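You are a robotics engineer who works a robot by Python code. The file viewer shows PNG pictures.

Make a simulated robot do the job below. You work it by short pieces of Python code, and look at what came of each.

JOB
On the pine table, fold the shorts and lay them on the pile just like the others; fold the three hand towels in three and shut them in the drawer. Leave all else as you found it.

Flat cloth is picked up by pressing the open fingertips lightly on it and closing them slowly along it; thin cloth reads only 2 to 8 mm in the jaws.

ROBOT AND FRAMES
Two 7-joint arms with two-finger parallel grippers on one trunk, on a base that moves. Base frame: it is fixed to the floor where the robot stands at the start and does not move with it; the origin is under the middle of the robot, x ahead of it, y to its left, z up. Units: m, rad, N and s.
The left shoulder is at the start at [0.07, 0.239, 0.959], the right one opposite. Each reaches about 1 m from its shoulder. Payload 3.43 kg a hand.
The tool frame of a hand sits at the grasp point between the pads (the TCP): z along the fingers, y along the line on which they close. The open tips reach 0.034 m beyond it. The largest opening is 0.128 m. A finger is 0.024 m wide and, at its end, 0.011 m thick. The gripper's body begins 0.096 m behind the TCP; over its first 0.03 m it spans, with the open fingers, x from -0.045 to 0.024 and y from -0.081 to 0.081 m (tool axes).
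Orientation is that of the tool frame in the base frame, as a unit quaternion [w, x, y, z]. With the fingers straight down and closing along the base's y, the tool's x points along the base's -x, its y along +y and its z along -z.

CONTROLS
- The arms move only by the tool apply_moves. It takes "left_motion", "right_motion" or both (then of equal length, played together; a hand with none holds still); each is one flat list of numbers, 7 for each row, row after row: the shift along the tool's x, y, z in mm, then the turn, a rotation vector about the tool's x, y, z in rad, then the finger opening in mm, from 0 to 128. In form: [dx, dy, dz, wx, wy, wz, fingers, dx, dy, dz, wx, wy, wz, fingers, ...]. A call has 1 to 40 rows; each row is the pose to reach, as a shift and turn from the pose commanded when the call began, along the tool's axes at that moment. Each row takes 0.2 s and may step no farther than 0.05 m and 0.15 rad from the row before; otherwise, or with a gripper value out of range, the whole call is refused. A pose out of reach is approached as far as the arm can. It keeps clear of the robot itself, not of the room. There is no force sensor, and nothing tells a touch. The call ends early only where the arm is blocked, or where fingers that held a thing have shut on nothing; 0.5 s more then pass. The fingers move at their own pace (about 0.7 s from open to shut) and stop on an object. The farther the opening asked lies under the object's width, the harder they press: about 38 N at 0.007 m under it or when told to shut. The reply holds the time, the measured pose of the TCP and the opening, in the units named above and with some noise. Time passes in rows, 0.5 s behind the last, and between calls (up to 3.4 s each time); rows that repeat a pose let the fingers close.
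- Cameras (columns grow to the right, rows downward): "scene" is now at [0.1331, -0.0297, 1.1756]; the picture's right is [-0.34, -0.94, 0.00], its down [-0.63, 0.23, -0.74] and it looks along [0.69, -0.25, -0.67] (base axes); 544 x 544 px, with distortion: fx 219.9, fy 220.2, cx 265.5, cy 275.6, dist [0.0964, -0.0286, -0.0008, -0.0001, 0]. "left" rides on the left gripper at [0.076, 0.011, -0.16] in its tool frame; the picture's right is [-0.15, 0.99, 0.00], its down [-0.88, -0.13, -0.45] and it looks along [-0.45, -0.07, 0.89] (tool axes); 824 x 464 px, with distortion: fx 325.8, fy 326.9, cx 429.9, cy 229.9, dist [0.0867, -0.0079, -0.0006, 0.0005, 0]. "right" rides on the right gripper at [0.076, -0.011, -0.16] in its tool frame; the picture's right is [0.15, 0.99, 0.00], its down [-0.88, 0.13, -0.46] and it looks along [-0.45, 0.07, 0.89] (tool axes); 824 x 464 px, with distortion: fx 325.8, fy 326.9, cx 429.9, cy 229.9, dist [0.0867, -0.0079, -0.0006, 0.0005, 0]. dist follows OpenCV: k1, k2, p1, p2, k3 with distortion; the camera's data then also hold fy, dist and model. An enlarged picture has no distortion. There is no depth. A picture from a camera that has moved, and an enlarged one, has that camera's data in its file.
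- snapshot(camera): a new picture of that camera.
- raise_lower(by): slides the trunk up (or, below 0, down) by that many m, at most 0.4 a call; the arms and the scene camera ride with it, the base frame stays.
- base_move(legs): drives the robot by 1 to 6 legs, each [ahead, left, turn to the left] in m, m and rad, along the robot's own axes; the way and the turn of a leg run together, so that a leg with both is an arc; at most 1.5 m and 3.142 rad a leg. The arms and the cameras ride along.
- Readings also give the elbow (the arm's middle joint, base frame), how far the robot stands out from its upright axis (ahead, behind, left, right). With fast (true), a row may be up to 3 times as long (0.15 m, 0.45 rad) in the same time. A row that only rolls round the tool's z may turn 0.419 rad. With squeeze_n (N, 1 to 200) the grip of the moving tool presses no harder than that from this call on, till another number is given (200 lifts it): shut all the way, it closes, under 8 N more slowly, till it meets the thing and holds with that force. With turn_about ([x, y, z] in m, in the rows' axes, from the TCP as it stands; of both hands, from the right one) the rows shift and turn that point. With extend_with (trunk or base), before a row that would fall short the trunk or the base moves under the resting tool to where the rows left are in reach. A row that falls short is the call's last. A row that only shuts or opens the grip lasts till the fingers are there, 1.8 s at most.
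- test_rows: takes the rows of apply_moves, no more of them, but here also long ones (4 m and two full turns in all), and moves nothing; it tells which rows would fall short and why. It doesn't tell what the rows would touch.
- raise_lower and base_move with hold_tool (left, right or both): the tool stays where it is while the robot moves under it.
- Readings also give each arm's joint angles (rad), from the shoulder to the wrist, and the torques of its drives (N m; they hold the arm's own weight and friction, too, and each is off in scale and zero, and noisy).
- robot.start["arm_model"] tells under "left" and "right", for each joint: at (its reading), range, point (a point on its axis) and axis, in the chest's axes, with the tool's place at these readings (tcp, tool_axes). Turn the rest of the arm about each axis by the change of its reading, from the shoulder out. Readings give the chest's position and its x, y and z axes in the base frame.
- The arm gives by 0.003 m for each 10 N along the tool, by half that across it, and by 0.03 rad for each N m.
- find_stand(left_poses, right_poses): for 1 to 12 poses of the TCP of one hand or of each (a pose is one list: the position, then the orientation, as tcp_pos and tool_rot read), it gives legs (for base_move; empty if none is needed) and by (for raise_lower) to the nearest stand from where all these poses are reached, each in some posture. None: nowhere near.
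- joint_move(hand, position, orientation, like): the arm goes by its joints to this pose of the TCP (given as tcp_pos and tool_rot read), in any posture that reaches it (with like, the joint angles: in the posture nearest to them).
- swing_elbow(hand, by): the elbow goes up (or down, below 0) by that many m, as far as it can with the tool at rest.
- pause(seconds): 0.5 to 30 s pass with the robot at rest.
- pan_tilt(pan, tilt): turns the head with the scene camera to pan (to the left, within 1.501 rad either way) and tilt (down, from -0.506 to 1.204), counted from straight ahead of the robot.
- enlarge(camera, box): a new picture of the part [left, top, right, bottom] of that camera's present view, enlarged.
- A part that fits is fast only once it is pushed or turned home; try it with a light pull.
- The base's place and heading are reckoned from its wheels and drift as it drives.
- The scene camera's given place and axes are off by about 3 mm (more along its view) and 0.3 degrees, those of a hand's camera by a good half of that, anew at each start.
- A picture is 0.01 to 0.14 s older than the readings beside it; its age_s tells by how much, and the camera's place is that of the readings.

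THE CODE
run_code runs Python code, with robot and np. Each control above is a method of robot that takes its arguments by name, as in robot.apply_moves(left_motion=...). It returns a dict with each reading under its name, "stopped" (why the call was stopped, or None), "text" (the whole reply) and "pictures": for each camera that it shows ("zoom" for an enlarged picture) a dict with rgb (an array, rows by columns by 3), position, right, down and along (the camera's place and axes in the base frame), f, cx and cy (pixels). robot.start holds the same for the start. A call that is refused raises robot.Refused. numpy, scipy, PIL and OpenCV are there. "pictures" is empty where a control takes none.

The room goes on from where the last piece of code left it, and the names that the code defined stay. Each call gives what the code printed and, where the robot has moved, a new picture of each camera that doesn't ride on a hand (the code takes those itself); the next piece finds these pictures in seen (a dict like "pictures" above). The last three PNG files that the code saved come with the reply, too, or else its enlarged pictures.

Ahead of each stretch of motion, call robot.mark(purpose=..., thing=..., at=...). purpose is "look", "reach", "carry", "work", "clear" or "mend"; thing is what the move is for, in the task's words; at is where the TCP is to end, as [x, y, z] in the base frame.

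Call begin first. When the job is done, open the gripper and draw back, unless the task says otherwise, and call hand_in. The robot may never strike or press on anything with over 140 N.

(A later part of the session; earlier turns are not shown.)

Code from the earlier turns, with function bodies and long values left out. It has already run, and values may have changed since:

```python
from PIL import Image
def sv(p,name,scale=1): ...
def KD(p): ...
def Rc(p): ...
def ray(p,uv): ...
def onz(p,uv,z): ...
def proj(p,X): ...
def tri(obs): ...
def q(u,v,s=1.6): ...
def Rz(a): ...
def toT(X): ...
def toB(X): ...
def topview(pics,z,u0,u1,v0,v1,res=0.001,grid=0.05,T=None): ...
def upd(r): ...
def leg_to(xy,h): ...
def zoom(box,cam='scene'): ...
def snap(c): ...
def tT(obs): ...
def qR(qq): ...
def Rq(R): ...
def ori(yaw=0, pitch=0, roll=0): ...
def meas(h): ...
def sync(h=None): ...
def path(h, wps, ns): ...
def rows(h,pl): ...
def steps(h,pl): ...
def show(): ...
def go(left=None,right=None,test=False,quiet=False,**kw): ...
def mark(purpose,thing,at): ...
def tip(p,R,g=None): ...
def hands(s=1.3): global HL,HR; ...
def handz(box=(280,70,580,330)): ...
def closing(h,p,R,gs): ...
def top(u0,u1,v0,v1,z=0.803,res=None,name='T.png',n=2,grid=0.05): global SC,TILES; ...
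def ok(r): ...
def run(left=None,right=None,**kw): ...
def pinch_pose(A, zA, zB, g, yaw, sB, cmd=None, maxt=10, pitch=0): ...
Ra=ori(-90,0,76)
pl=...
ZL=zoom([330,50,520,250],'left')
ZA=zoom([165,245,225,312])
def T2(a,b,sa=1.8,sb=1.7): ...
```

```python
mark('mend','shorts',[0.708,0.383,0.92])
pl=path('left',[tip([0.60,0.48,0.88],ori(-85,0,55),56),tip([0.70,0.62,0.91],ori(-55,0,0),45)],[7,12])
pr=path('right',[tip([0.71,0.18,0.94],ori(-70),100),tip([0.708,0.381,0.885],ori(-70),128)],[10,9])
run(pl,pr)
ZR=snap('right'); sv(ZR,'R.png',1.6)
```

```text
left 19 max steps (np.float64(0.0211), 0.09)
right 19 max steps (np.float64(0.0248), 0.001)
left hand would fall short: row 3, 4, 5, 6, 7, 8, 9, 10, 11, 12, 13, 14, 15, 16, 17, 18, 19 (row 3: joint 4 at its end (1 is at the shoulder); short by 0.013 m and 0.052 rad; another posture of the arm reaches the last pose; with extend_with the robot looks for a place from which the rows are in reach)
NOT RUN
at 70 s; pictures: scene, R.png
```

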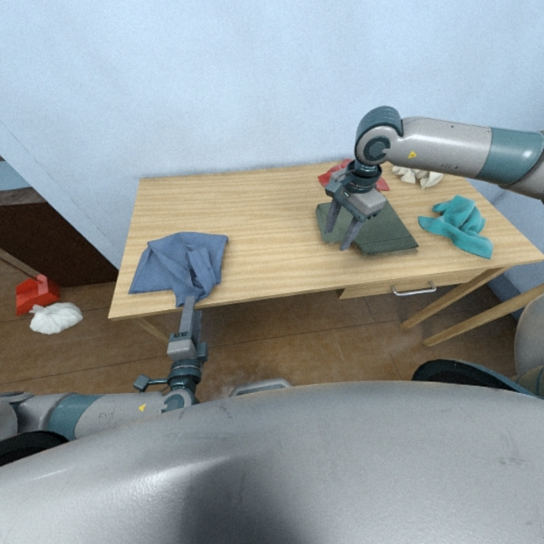

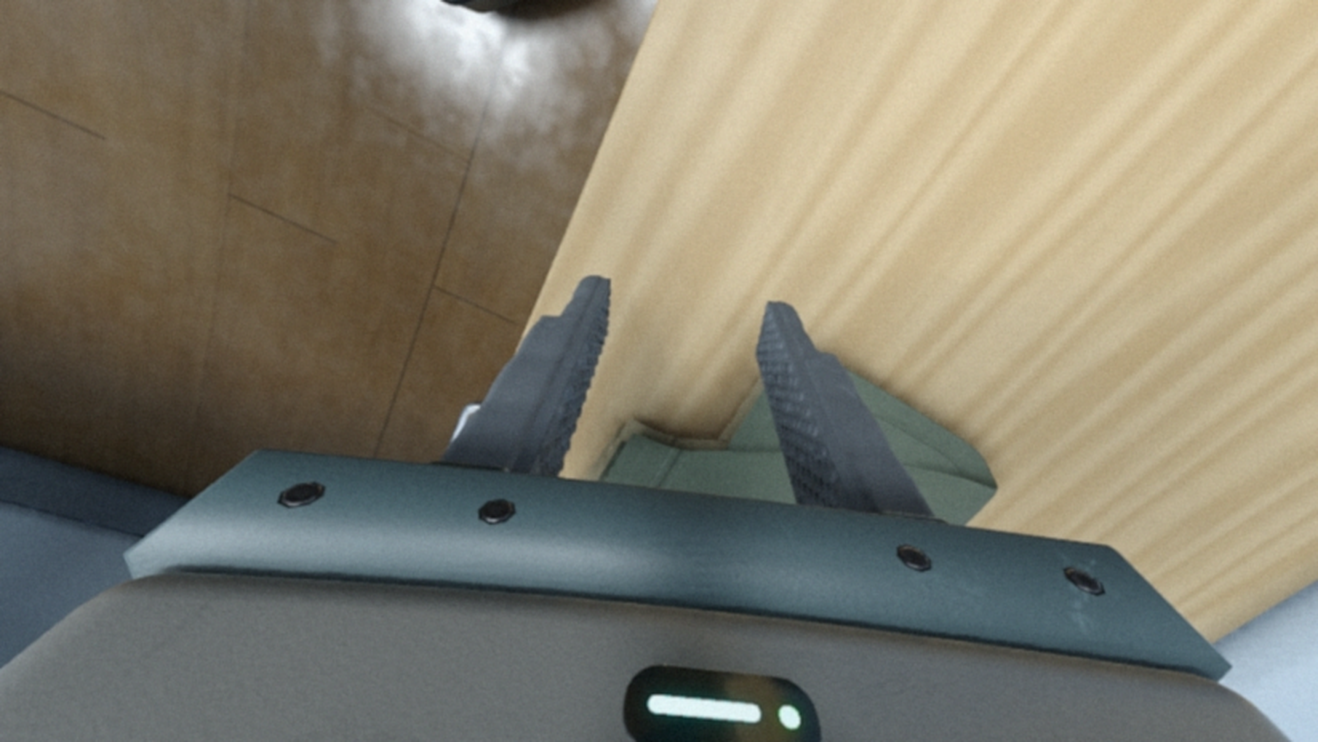

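```python
upd(robot.raise_lower(by=0.09)); sync()
pl=path('left',[tip([0.69,0.50,0.935],ori(-85,0,60),52),tip([0.72,0.63,0.91],ori(-55,0,0),45)],[7,12])
pr=path('right',[tip([0.71,0.17,0.97],ori(-70),100),tip([0.708,0.381,0.885],ori(-70),128)],[10,9])
run(pl,pr)
ZR=snap('right'); sv(ZR,'R.png',1.6)
```

```text
left 19 max steps (np.float64(0.0215), 0.097)
right 19 max steps (np.float64(0.0274), 0.001)
every row is in reach
left pos [0.7203 0.631  0.9446] err mm [0.3 1.  0.6] rot err 0.005 gap 0.047 elbow [0.45 0.84 1.2 ] 
   q [0.956, 1.031, -1.136, 1.874, 1.251, -1.555, -0.192] tq [22.37, 12.94, 11.84, 2.05, 0.09, 0.12, -0.02]
right pos [0.7075 0.3824 0.9207] err mm [-0.5  1.4  1.7] rot err 0.003 gap 0.1277 elbow [0.65 0.05 1.19] 
   q [1.234, -0.005, -1.595, 1.491, -1.911, 1.52, -0.405] tq [25.09, 0.24, 9.54, 3.54, 0.03, -0.2, 0.03]
t 76.3 base [0.1772 0.251 ] 0.003 chest z 1.3282
at 76 s; pictures: scene, R.png
```

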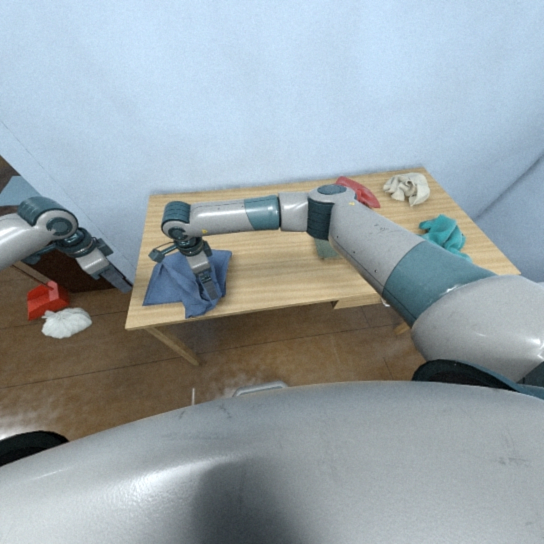

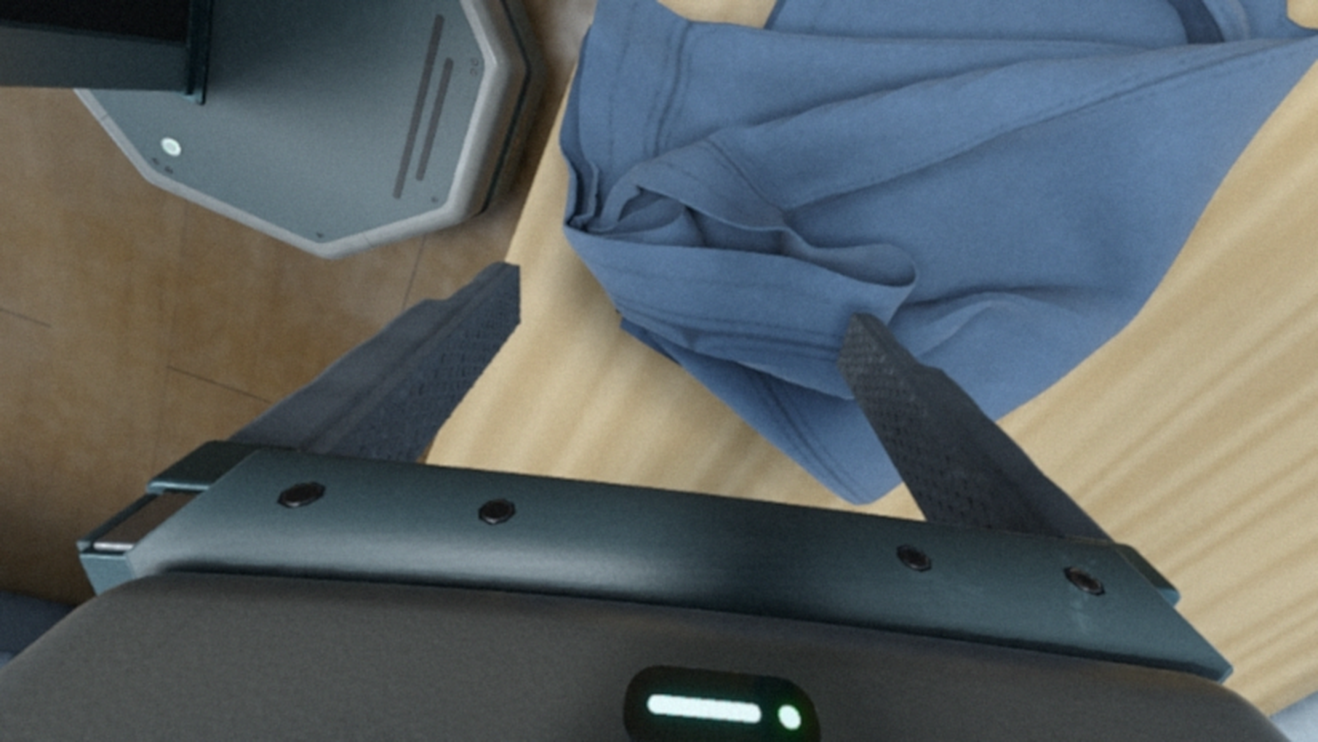

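```python
def T3(a,b): return tT([(ZA,q(*a,1.8)),(ZR,q(*b,1.6))])
print('kink Rb',T3((638,710),(565,230)))
print('apex',T3((365,103),(915,272)))
print('loop tip',T3((470,492),(683,205)))
print('L seam',T3((360,308),(783,230)))
print('back kink',T3((725,335),(765,352)))
Image.fromarray(topview([ZR],0.85,0.6,0.85,0.28,0.52,0.0003,0.02)).save('T.png')
```

```text
kink Rb (array([0.6452, 0.3737, 0.8284]), [0.0006, 0.0006])
apex (array([0.7982, 0.4336, 0.8477]), [0.0043, 0.0043])
loop tip (array([0.6908, 0.4091, 0.845 ]), [0.0044, 0.0044])
L seam (array([0.7278, 0.4252, 0.8673]), [0.0019, 0.0019])
back kink (array([0.7692, 0.3577, 0.7964]), [0.0066, 0.0066])
at 76 s; pictures: T.png
```

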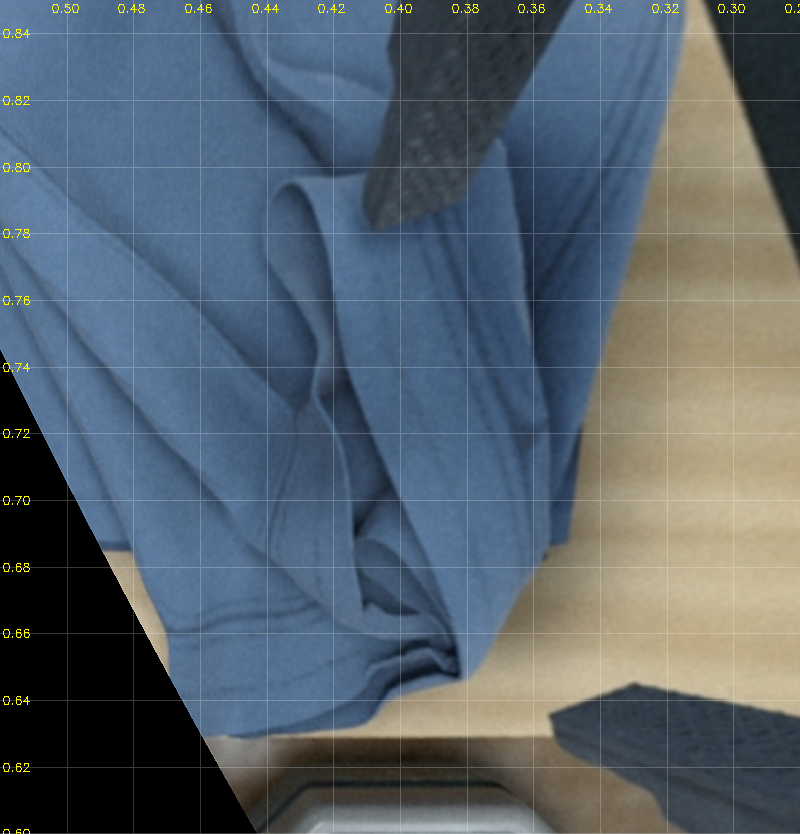

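```python
mark('mend','shorts',[0.712,0.388,0.86])
c=[0.713,0.388,0.825]
pr=path('right',[tip(c,ori(-70),128)],[4])+[tip(c,ori(-70),g) for g in(110,92,74,56,38,20,0,0)]
run(None,pr)
sv(zoom([270,40,590,330],'right'),'R.png',1.5); sv(zoom([135,230,245,330]),'Z.png',1.7)
```

```text
right 12 max steps (np.float64(0.0152), 0.0)
every row is in reach
left pos [0.7201 0.6303 0.9439] err mm [ 0.1  0.3 -0.1] rot err 0.006 gap 0.047 elbow [0.45 0.84 1.2 ] 
   q [0.955, 1.031, -1.138, 1.874, 1.25, -1.555, -0.19] tq [22.18, 13.79, 12.49, 1.38, 0.2, 0.14, -0.01]
right pos [0.7128 0.389  0.8604] err mm [-0.2  1.   1.4] rot err 0.007 gap 0.0048 elbow [0.64 0.06 1.16] 
   q [1.161, -0.038, -1.646, 1.365, -1.963, 1.431, -0.468] tq [24.54, -1.11, 9.02, 3.76, 0.08, -0.17, -0.02]
t 82.4 base [0.1772 0.251 ] 0.003 chest z 1.3282
at 83 s; pictures: scene, R.png, Z.png
```

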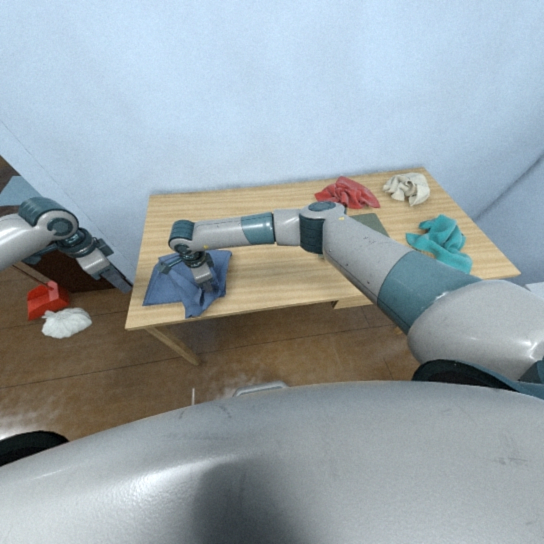

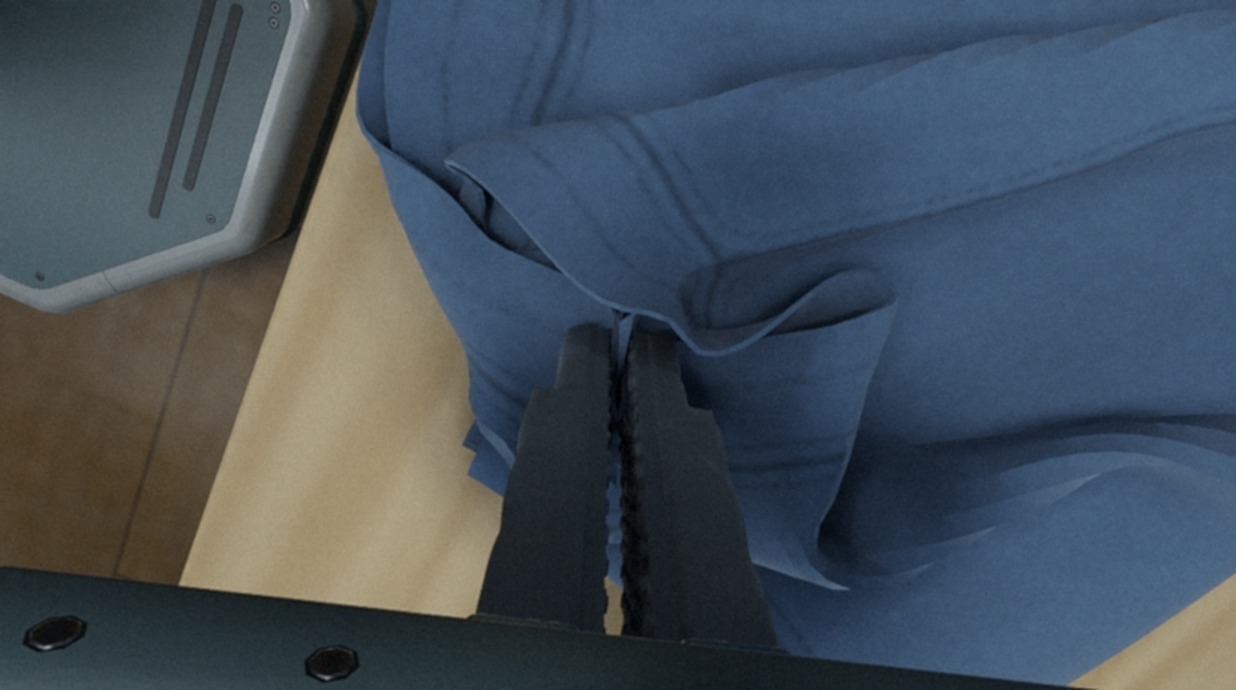

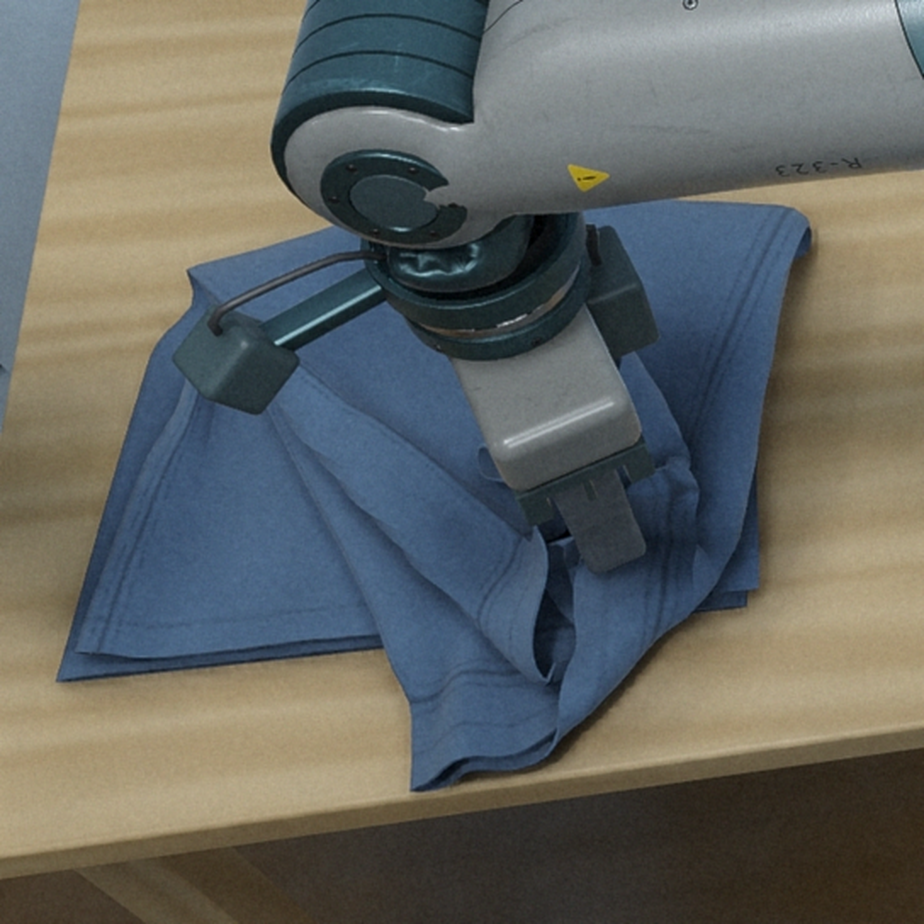

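```python
mark('mend','shorts',[0.643,0.305,0.848])
pr=path('right',[tip([0.70,0.372,0.848],ori(-52,0,8),0),tip([0.665,0.345,0.848],ori(-22,0,30),0),tip([0.643,0.332,0.828],ori(0,0,52),0)],[4,6,6])
run(None,pr)
sv(snap('right'),'R.png',1.3); ZA=zoom([135,230,245,330]); sv(ZA,'Z.png',1.7); ZL=snap('left'); sv(ZL,'L.png',1.6)
```

```text
right 16 max steps (np.float64(0.0103), 0.108)
every row is in reach
left pos [0.72   0.6304 0.9438] err mm [ 0.   0.4 -0.2] rot err 0.005 gap 0.047 elbow [0.45 0.84 1.2 ] 
   q [0.955, 1.031, -1.136, 1.873, 1.251, -1.553, -0.194] tq [22.33, 13.48, 11.83, 1.57, 0.13, 0.13, -0.04]
right pos [0.6427 0.3064 0.8507] err mm [-0.3  1.2  1.8] rot err 0.005 gap 0.0048 elbow [ 0.61 -0.16  1.18] 
   q [1.227, 0.485, -2.084, 1.829, -2.149, 0.133, -1.524] tq [21.7, 4.57, 8.48, 5.4, -0.12, -1.04, 0.03]
t 87.2 base [0.1772 0.251 ] 0.003 chest z 1.3282
at 87 s; pictures: scene, R.png, Z.png, L.png
```

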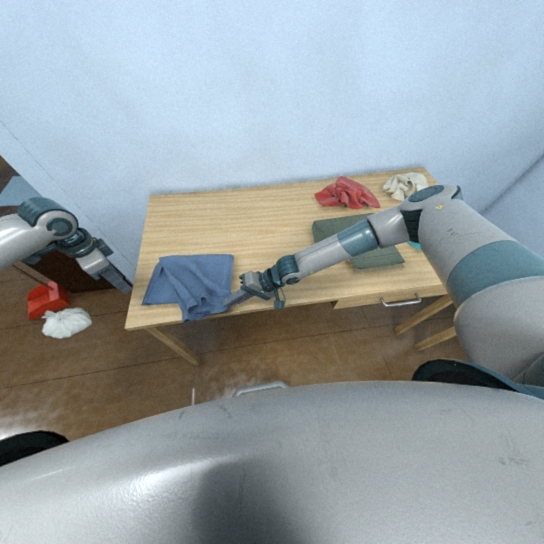

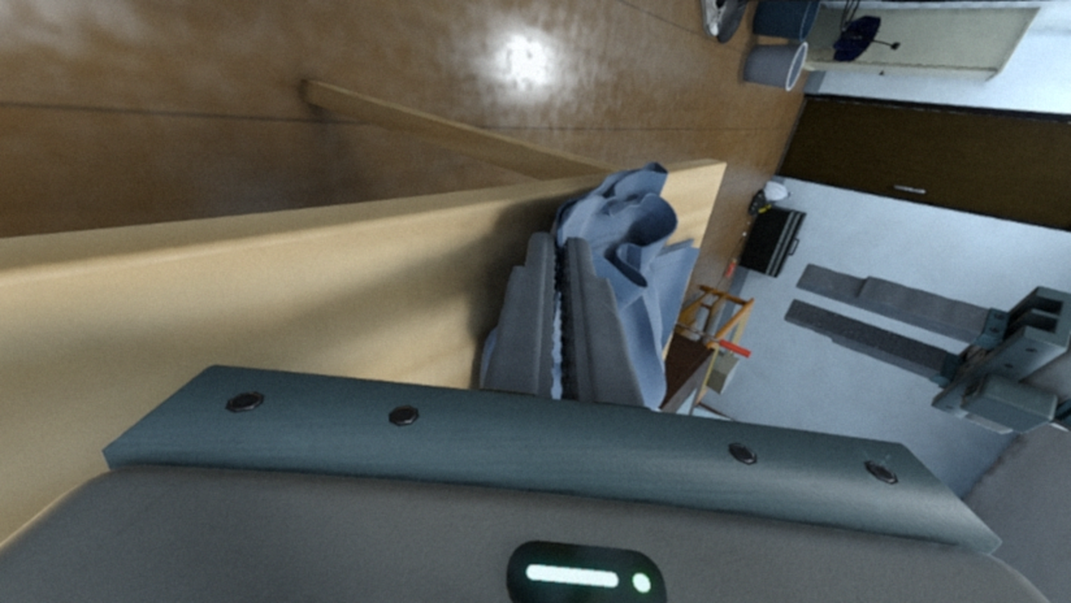

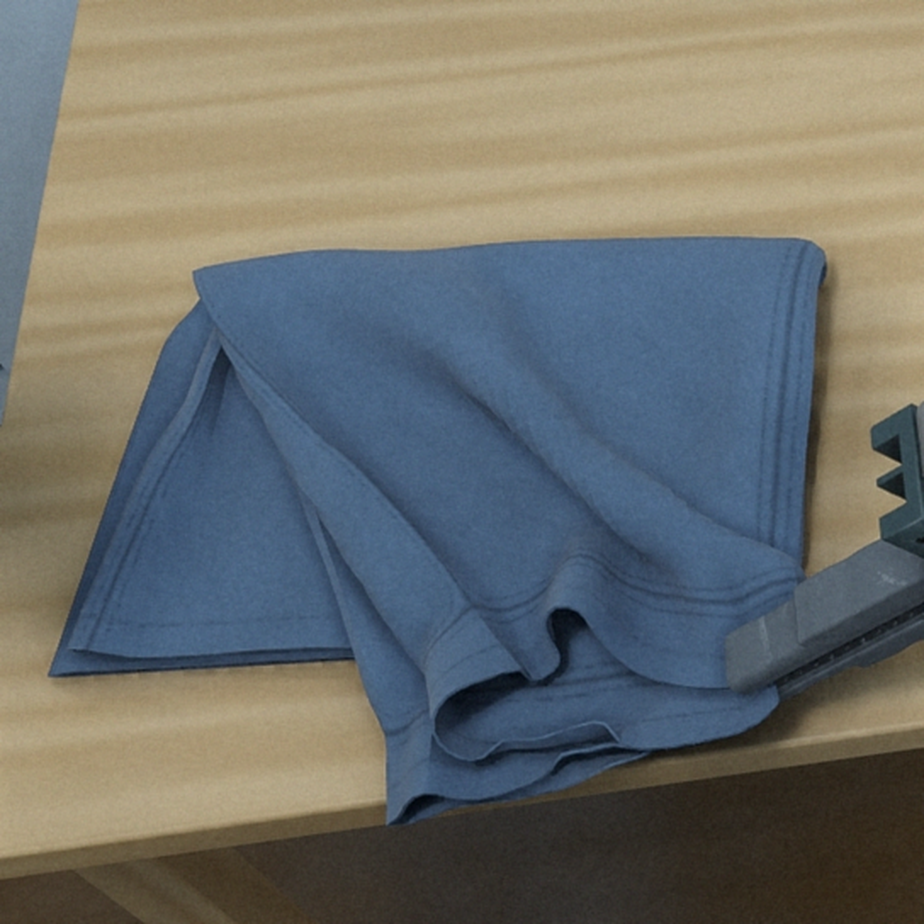

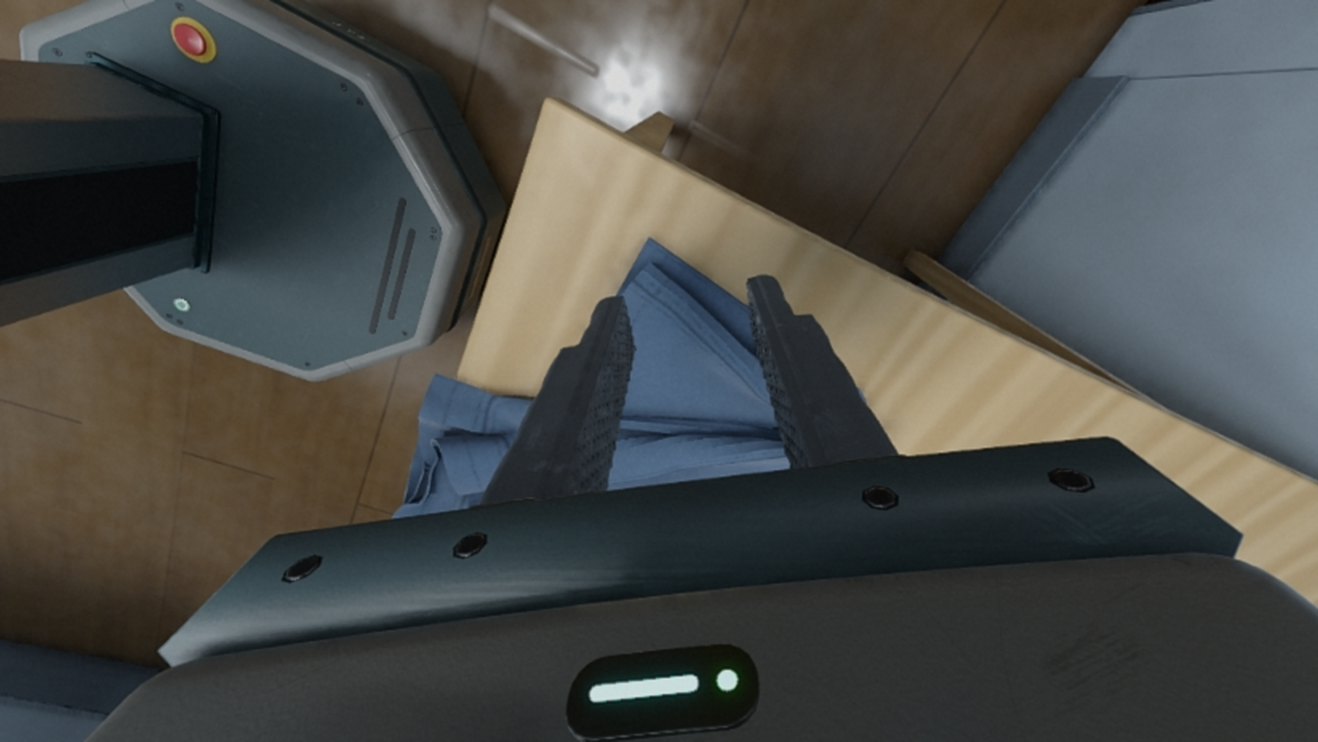

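```python
top(0.56,0.95,0.22,0.66,z=0.82,grid=0.02)
ZR=zoom([400,100,560,250],'right'); sv(ZR,'R.png',1.5)
ZA=zoom([170,280,240,330]); sv(ZA,'Z.png',1.7)
```

```text
at 87 s; pictures: T.png, R.png, Z.png
```

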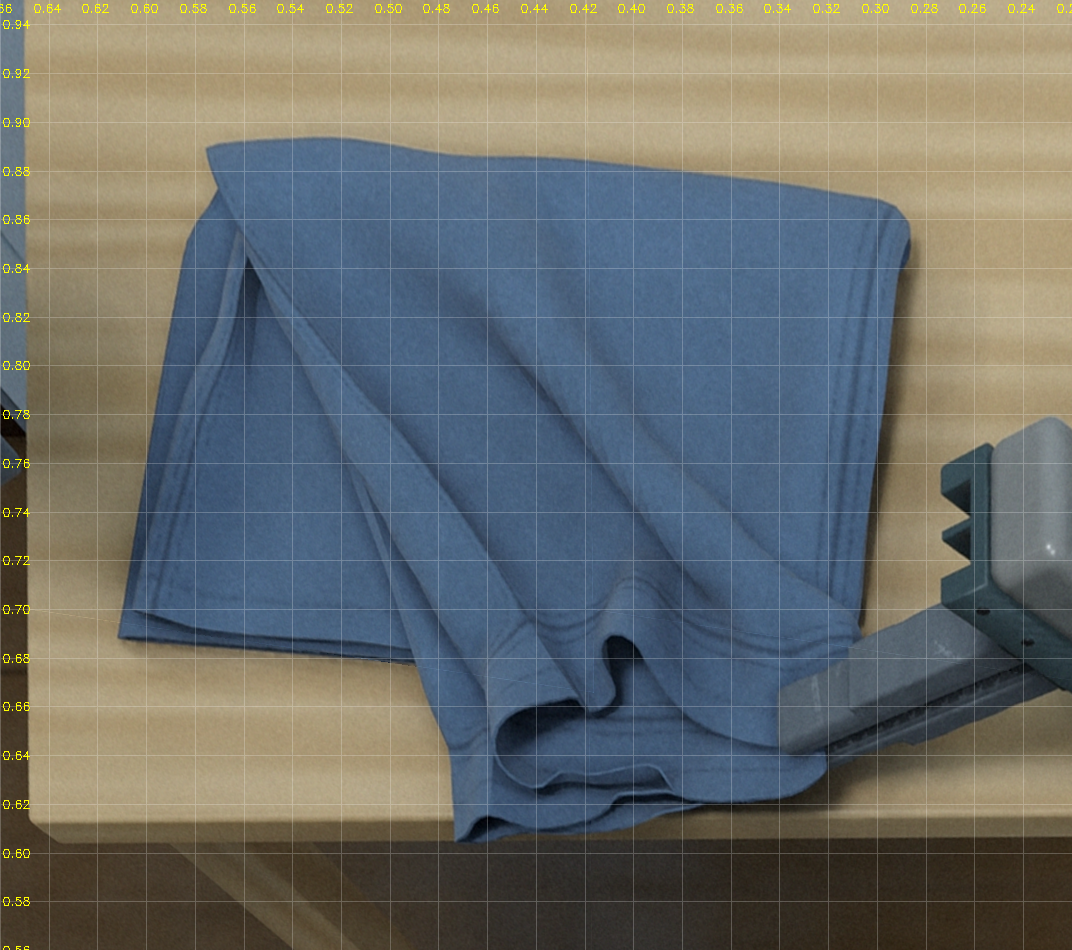

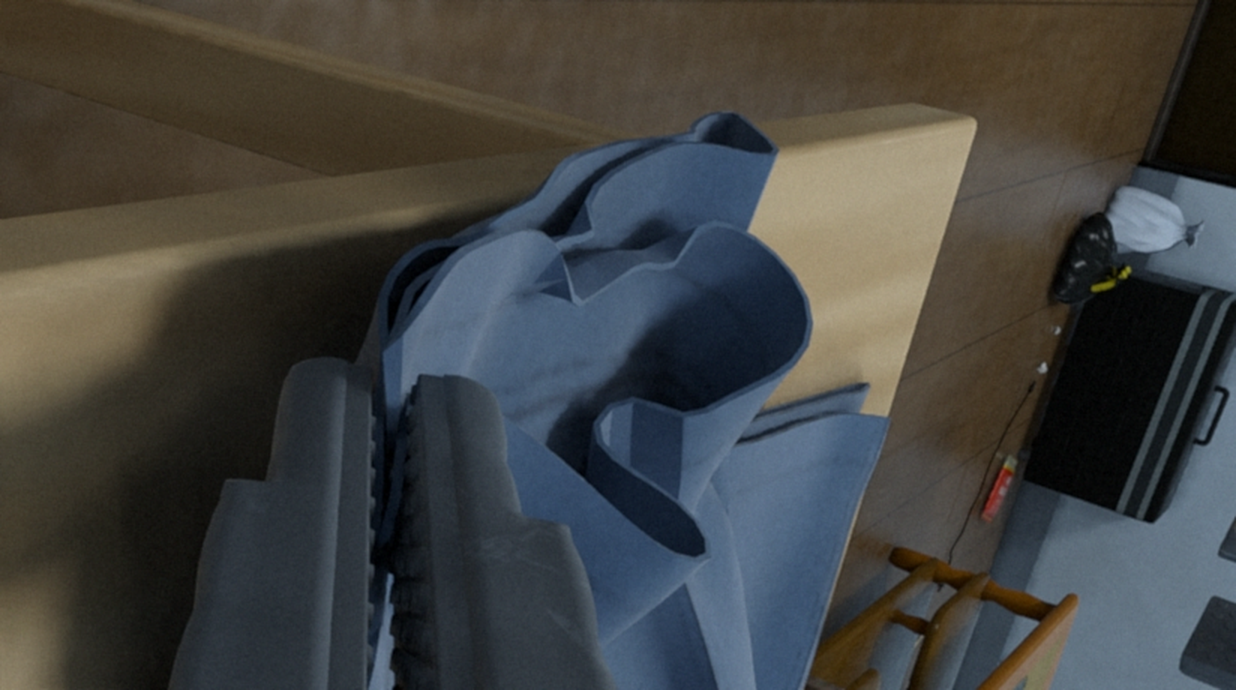

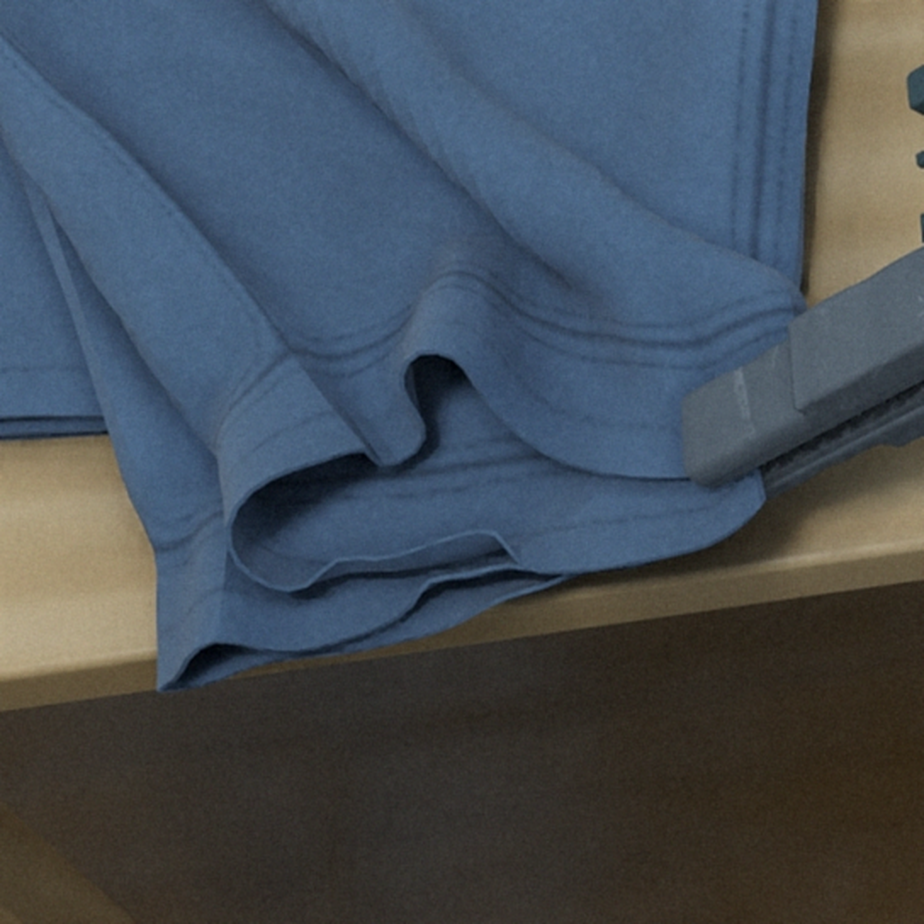

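```python
def T3(a,b): return tT([(ZA,q(*a,1.7)),(ZR,q(*b,1.5))])
print('seam',T3((365,455),(690,412)))
print('valley',T3((395,463),(610,408)))
print('ridge',T3((430,356),(705,555)))
print('loop left',T3((230,520),(800,290)))
print('R corner',T3((160,690),(776,152)))
```

```text
seam (array([0.6534, 0.4194, 0.8347]), [0.0011, 0.0011])
valley (array([0.6566, 0.4152, 0.8211]), [0.0013, 0.0013])
ridge (array([0.6694, 0.3991, 0.8524]), [0.0014, 0.0014])
loop left (array([0.6365, 0.4516, 0.8375]), [0.0032, 0.0032])
R corner (array([0.6112, 0.4753, 0.8134]), [0.0033, 0.0033])
at 87 s; pictures: none, as the robot has not moved
```

```python
mark('mend','shorts',[0.657,0.47,0.842])
pl=path('left',[tip([0.69,0.50,0.895],ori(-62),16),tip([0.673,0.421,0.872],ori(-66),14),tip([0.673,0.421,0.825],ori(-66),14),tip([0.671,0.425,0.8075],ori(-66),14),tip([0.657,0.472,0.8065],ori(-78),14),tip([0.657,0.476,0.86],ori(-78),14)],[5,4,3,3,8,3])
run(pl)
top(0.56,0.95,0.22,0.66,z=0.815,grid=0.02)
ZR=zoom([380,80,580,270],'right'); sv(ZR,'R.png',1.2)
```

```text
left 26 max steps (np.float64(0.0297), 0.026)
every row is in reach
left pos [0.657  0.476  0.8938] err mm [-0.  -0.  -0.2] rot err 0.004 gap 0.0132 elbow [0.5  0.78 1.14] 
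   q [0.916, 0.808, -1.3, 2.075, 1.079, -1.592, -0.164] tq [23.77, 8.2, 10.64, 2.45, 0.23, 0.08, -0.04]
right pos [0.6424 0.3064 0.8507] err mm [-0.6  1.2  1.8] rot err 0.002 gap 0.0048 elbow [ 0.61 -0.17  1.18] 
   q [1.218, 0.49, -2.07, 1.833, -2.161, 0.147, -1.524] tq [22.39, 4.54, 8.29, 4.62, -0.02, -1.15, 0.01]
t 93.6 base [0.1772 0.251 ] 0.003 chest z 1.3284
at 94 s; pictures: scene, T.png, R.png
```

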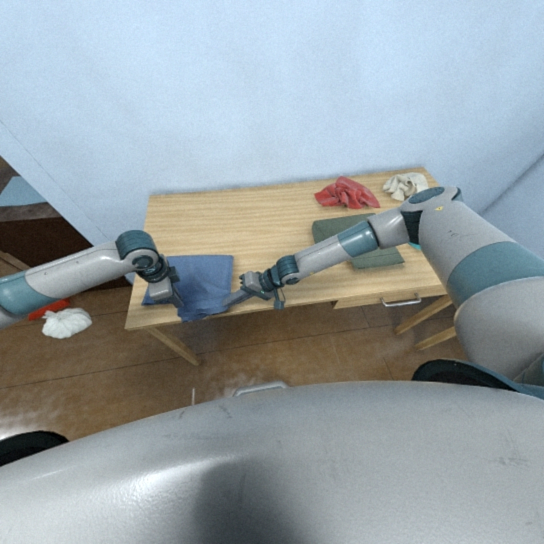

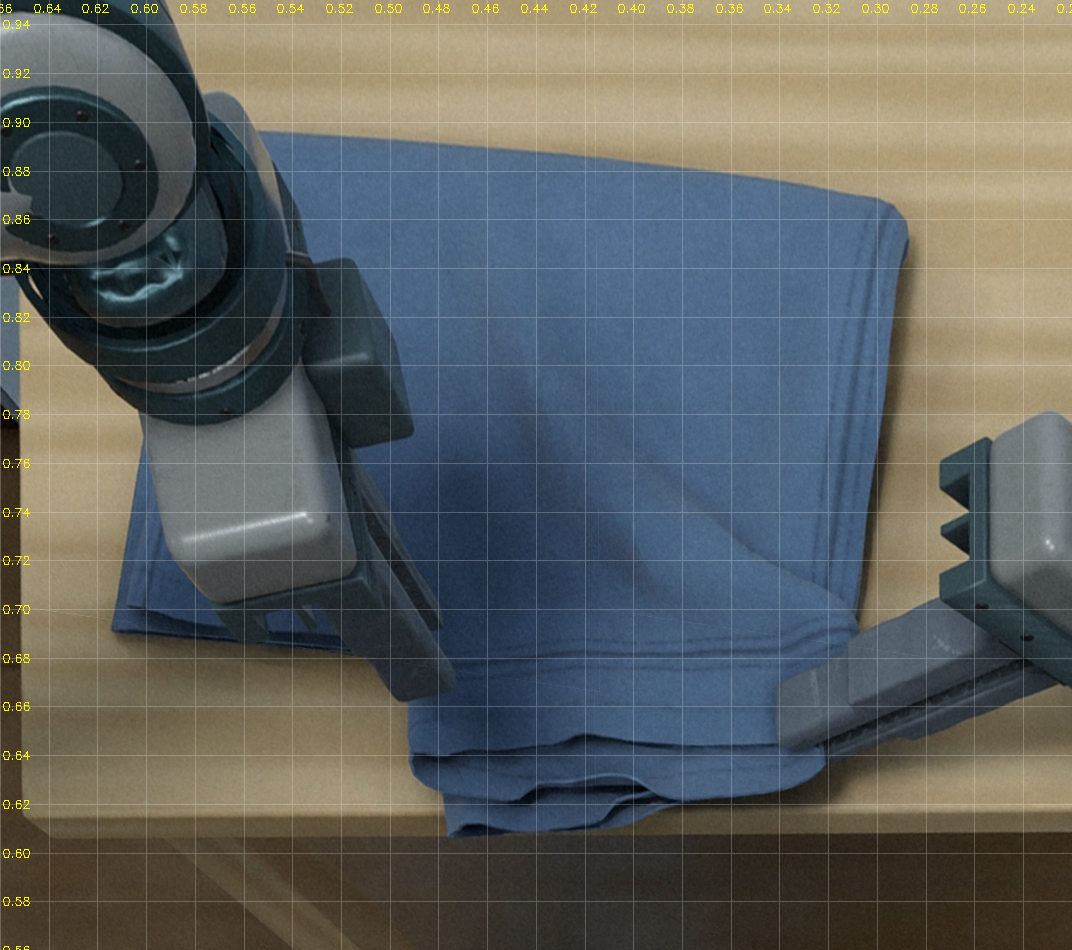

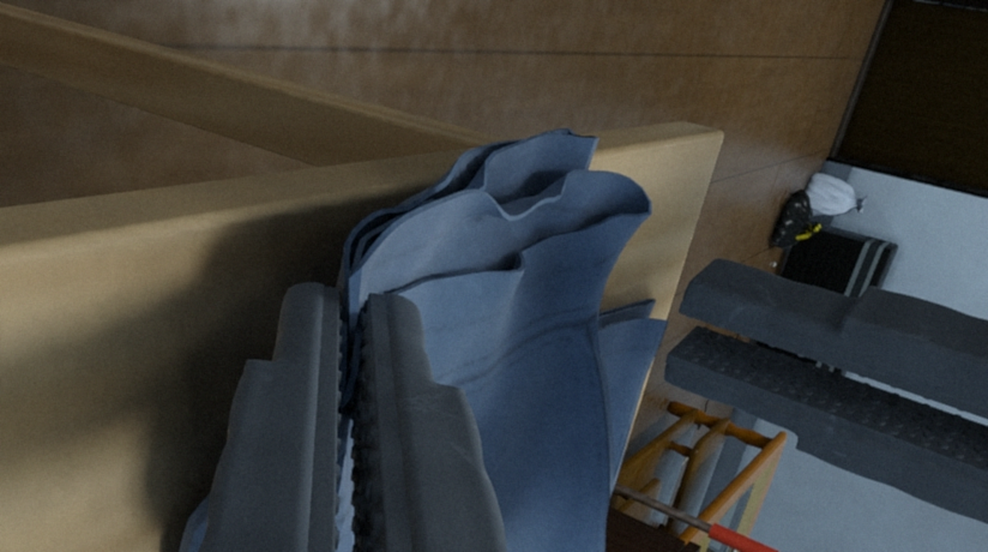

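```python
mark('clear','shorts',[0.66,0.26,0.92])
Rr=ori(0,0,52)
pr=[tip([0.643,0.331,0.826],Rr,g) for g in(26,26)]+[tip([0.643,v,z],ori(y,0,r_),26) for v,z,y,r_ in((0.318,0.826,0,52),(0.30,0.828,0,52),(0.283,0.838,0,50),(0.275,0.86,-5,44),(0.275,0.885,-11,38))]
run(None,pr,quiet=True)
mark('reach','shorts',[0.86,0.32,0.91])
r=upd(robot.base_move(legs=[[0.15,0,0]])); sync()
pl=path('left',[tip([0.875,0.545,0.885],ori(-96,0,-8),70)],[13])
pr=path('right',[tip([0.855,0.325,0.885],ori(-96,0,-8),70)],[13])
run(pl,pr)
hands(1.6)
```

```text
right 7 max steps (np.float64(0.0276), 0.148)
every row is in reach
left 13 max steps (np.float64(0.0078), 0.027)
right 13 max steps (np.float64(0.0074), 0.127)
every row is in reach
left pos [0.8798 0.5449 0.9187] err mm [0.1 0.3 0. ] rot err 0.006 gap 0.07 elbow [0.67 0.78 1.18] 
   q [1.049, 0.82, -1.283, 1.765, 1.307, -1.628, -0.78] tq [26.71, 8.99, 11.72, 2.09, 0.18, 0.01, -0.06]
right pos [0.8591 0.325  0.9189] err mm [-0.6  0.5  0.2] rot err 0.006 gap 0.0697 elbow [ 0.81 -0.01  1.19] 
   q [1.253, 0.122, -1.602, 1.525, -1.747, 1.496, -0.045] tq [26.52, 1.0, 9.53, 3.25, 0.12, -0.09, 0.05]
t 101.2 base [0.329  0.2506] 0.003 chest z 1.3279
at 101 s; pictures: scene, L.png, R.png
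```

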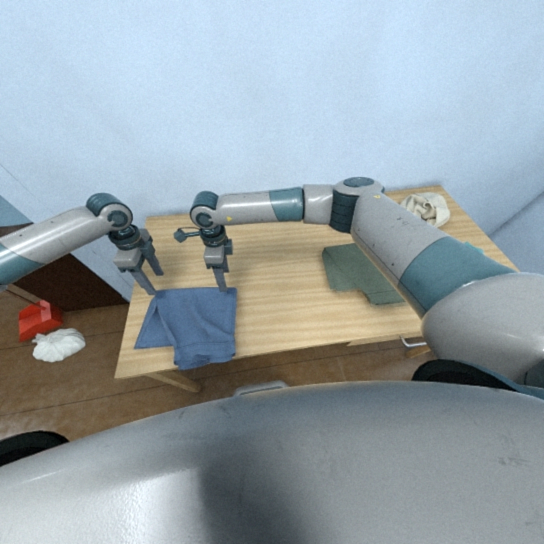

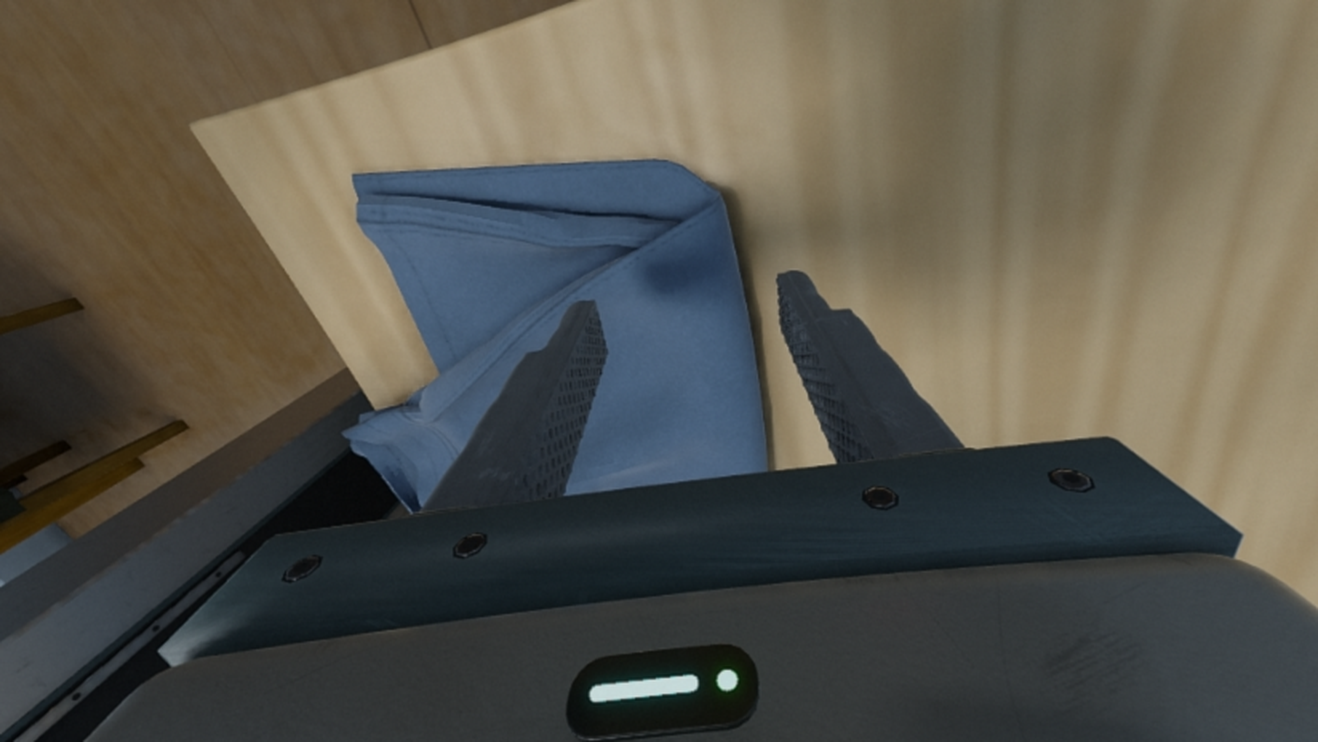

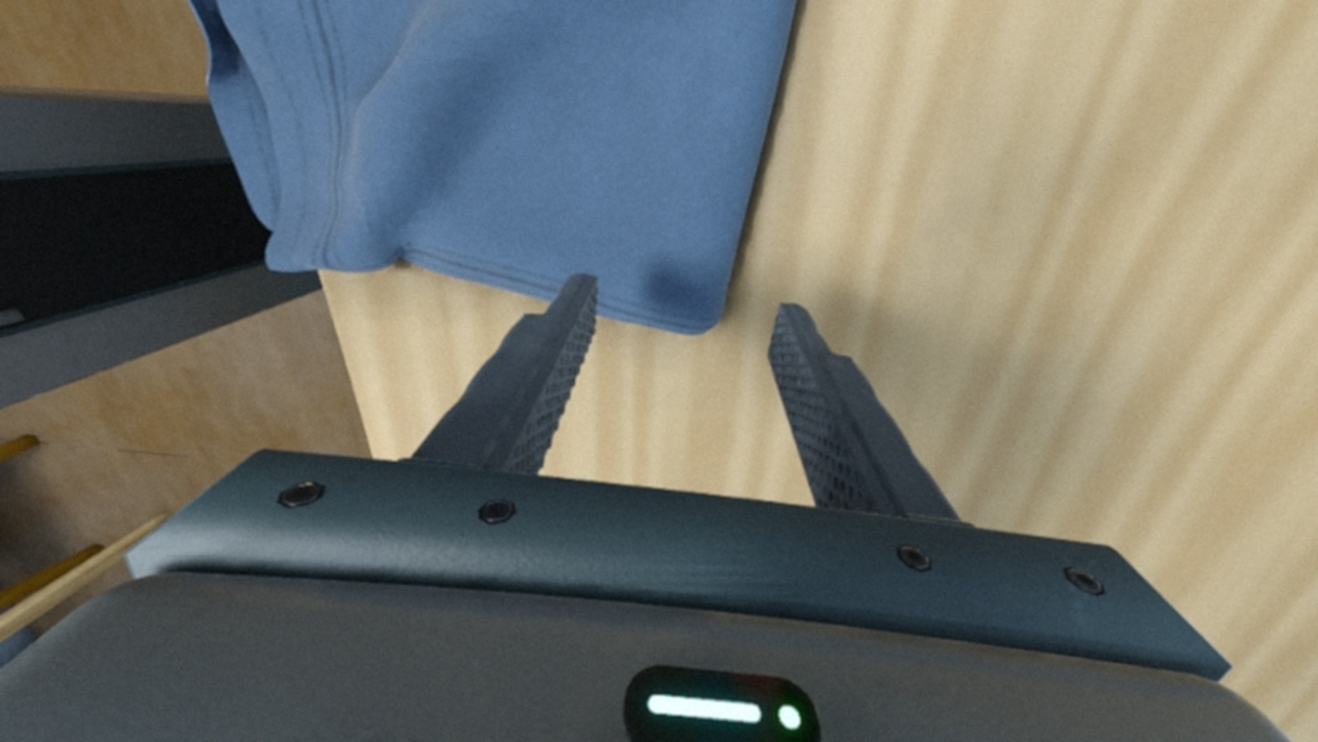

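```python
top(0.56,0.97,0.22,0.66,z=0.815,grid=0.02)
ZA=zoom([125,270,250,385]); sv(ZA,'Z.png',1.7)
ZL=zoom([330,70,510,220],'left'); sv(ZL,'L.png',1.5)
print(toT(onz(HL,[q(721,196),q(740,270),q(766,465)],0.815)))
print(toT(onz(HR,[q(722,318),q(740,230),q(797,0),q(690,334)],0.815)))
```

```text
[[0.89   0.5754 0.815 ]
 [0.8917 0.5382 0.815 ]
 [0.8822 0.4133 0.815 ]]
[[0.8632 0.2994 0.815 ]
 [0.8687 0.346  0.815 ]
 [0.8832 0.4358 0.815 ]
 [0.8463 0.2885 0.815 ]]
at 101 s; pictures: T.png, Z.png, L.png
```

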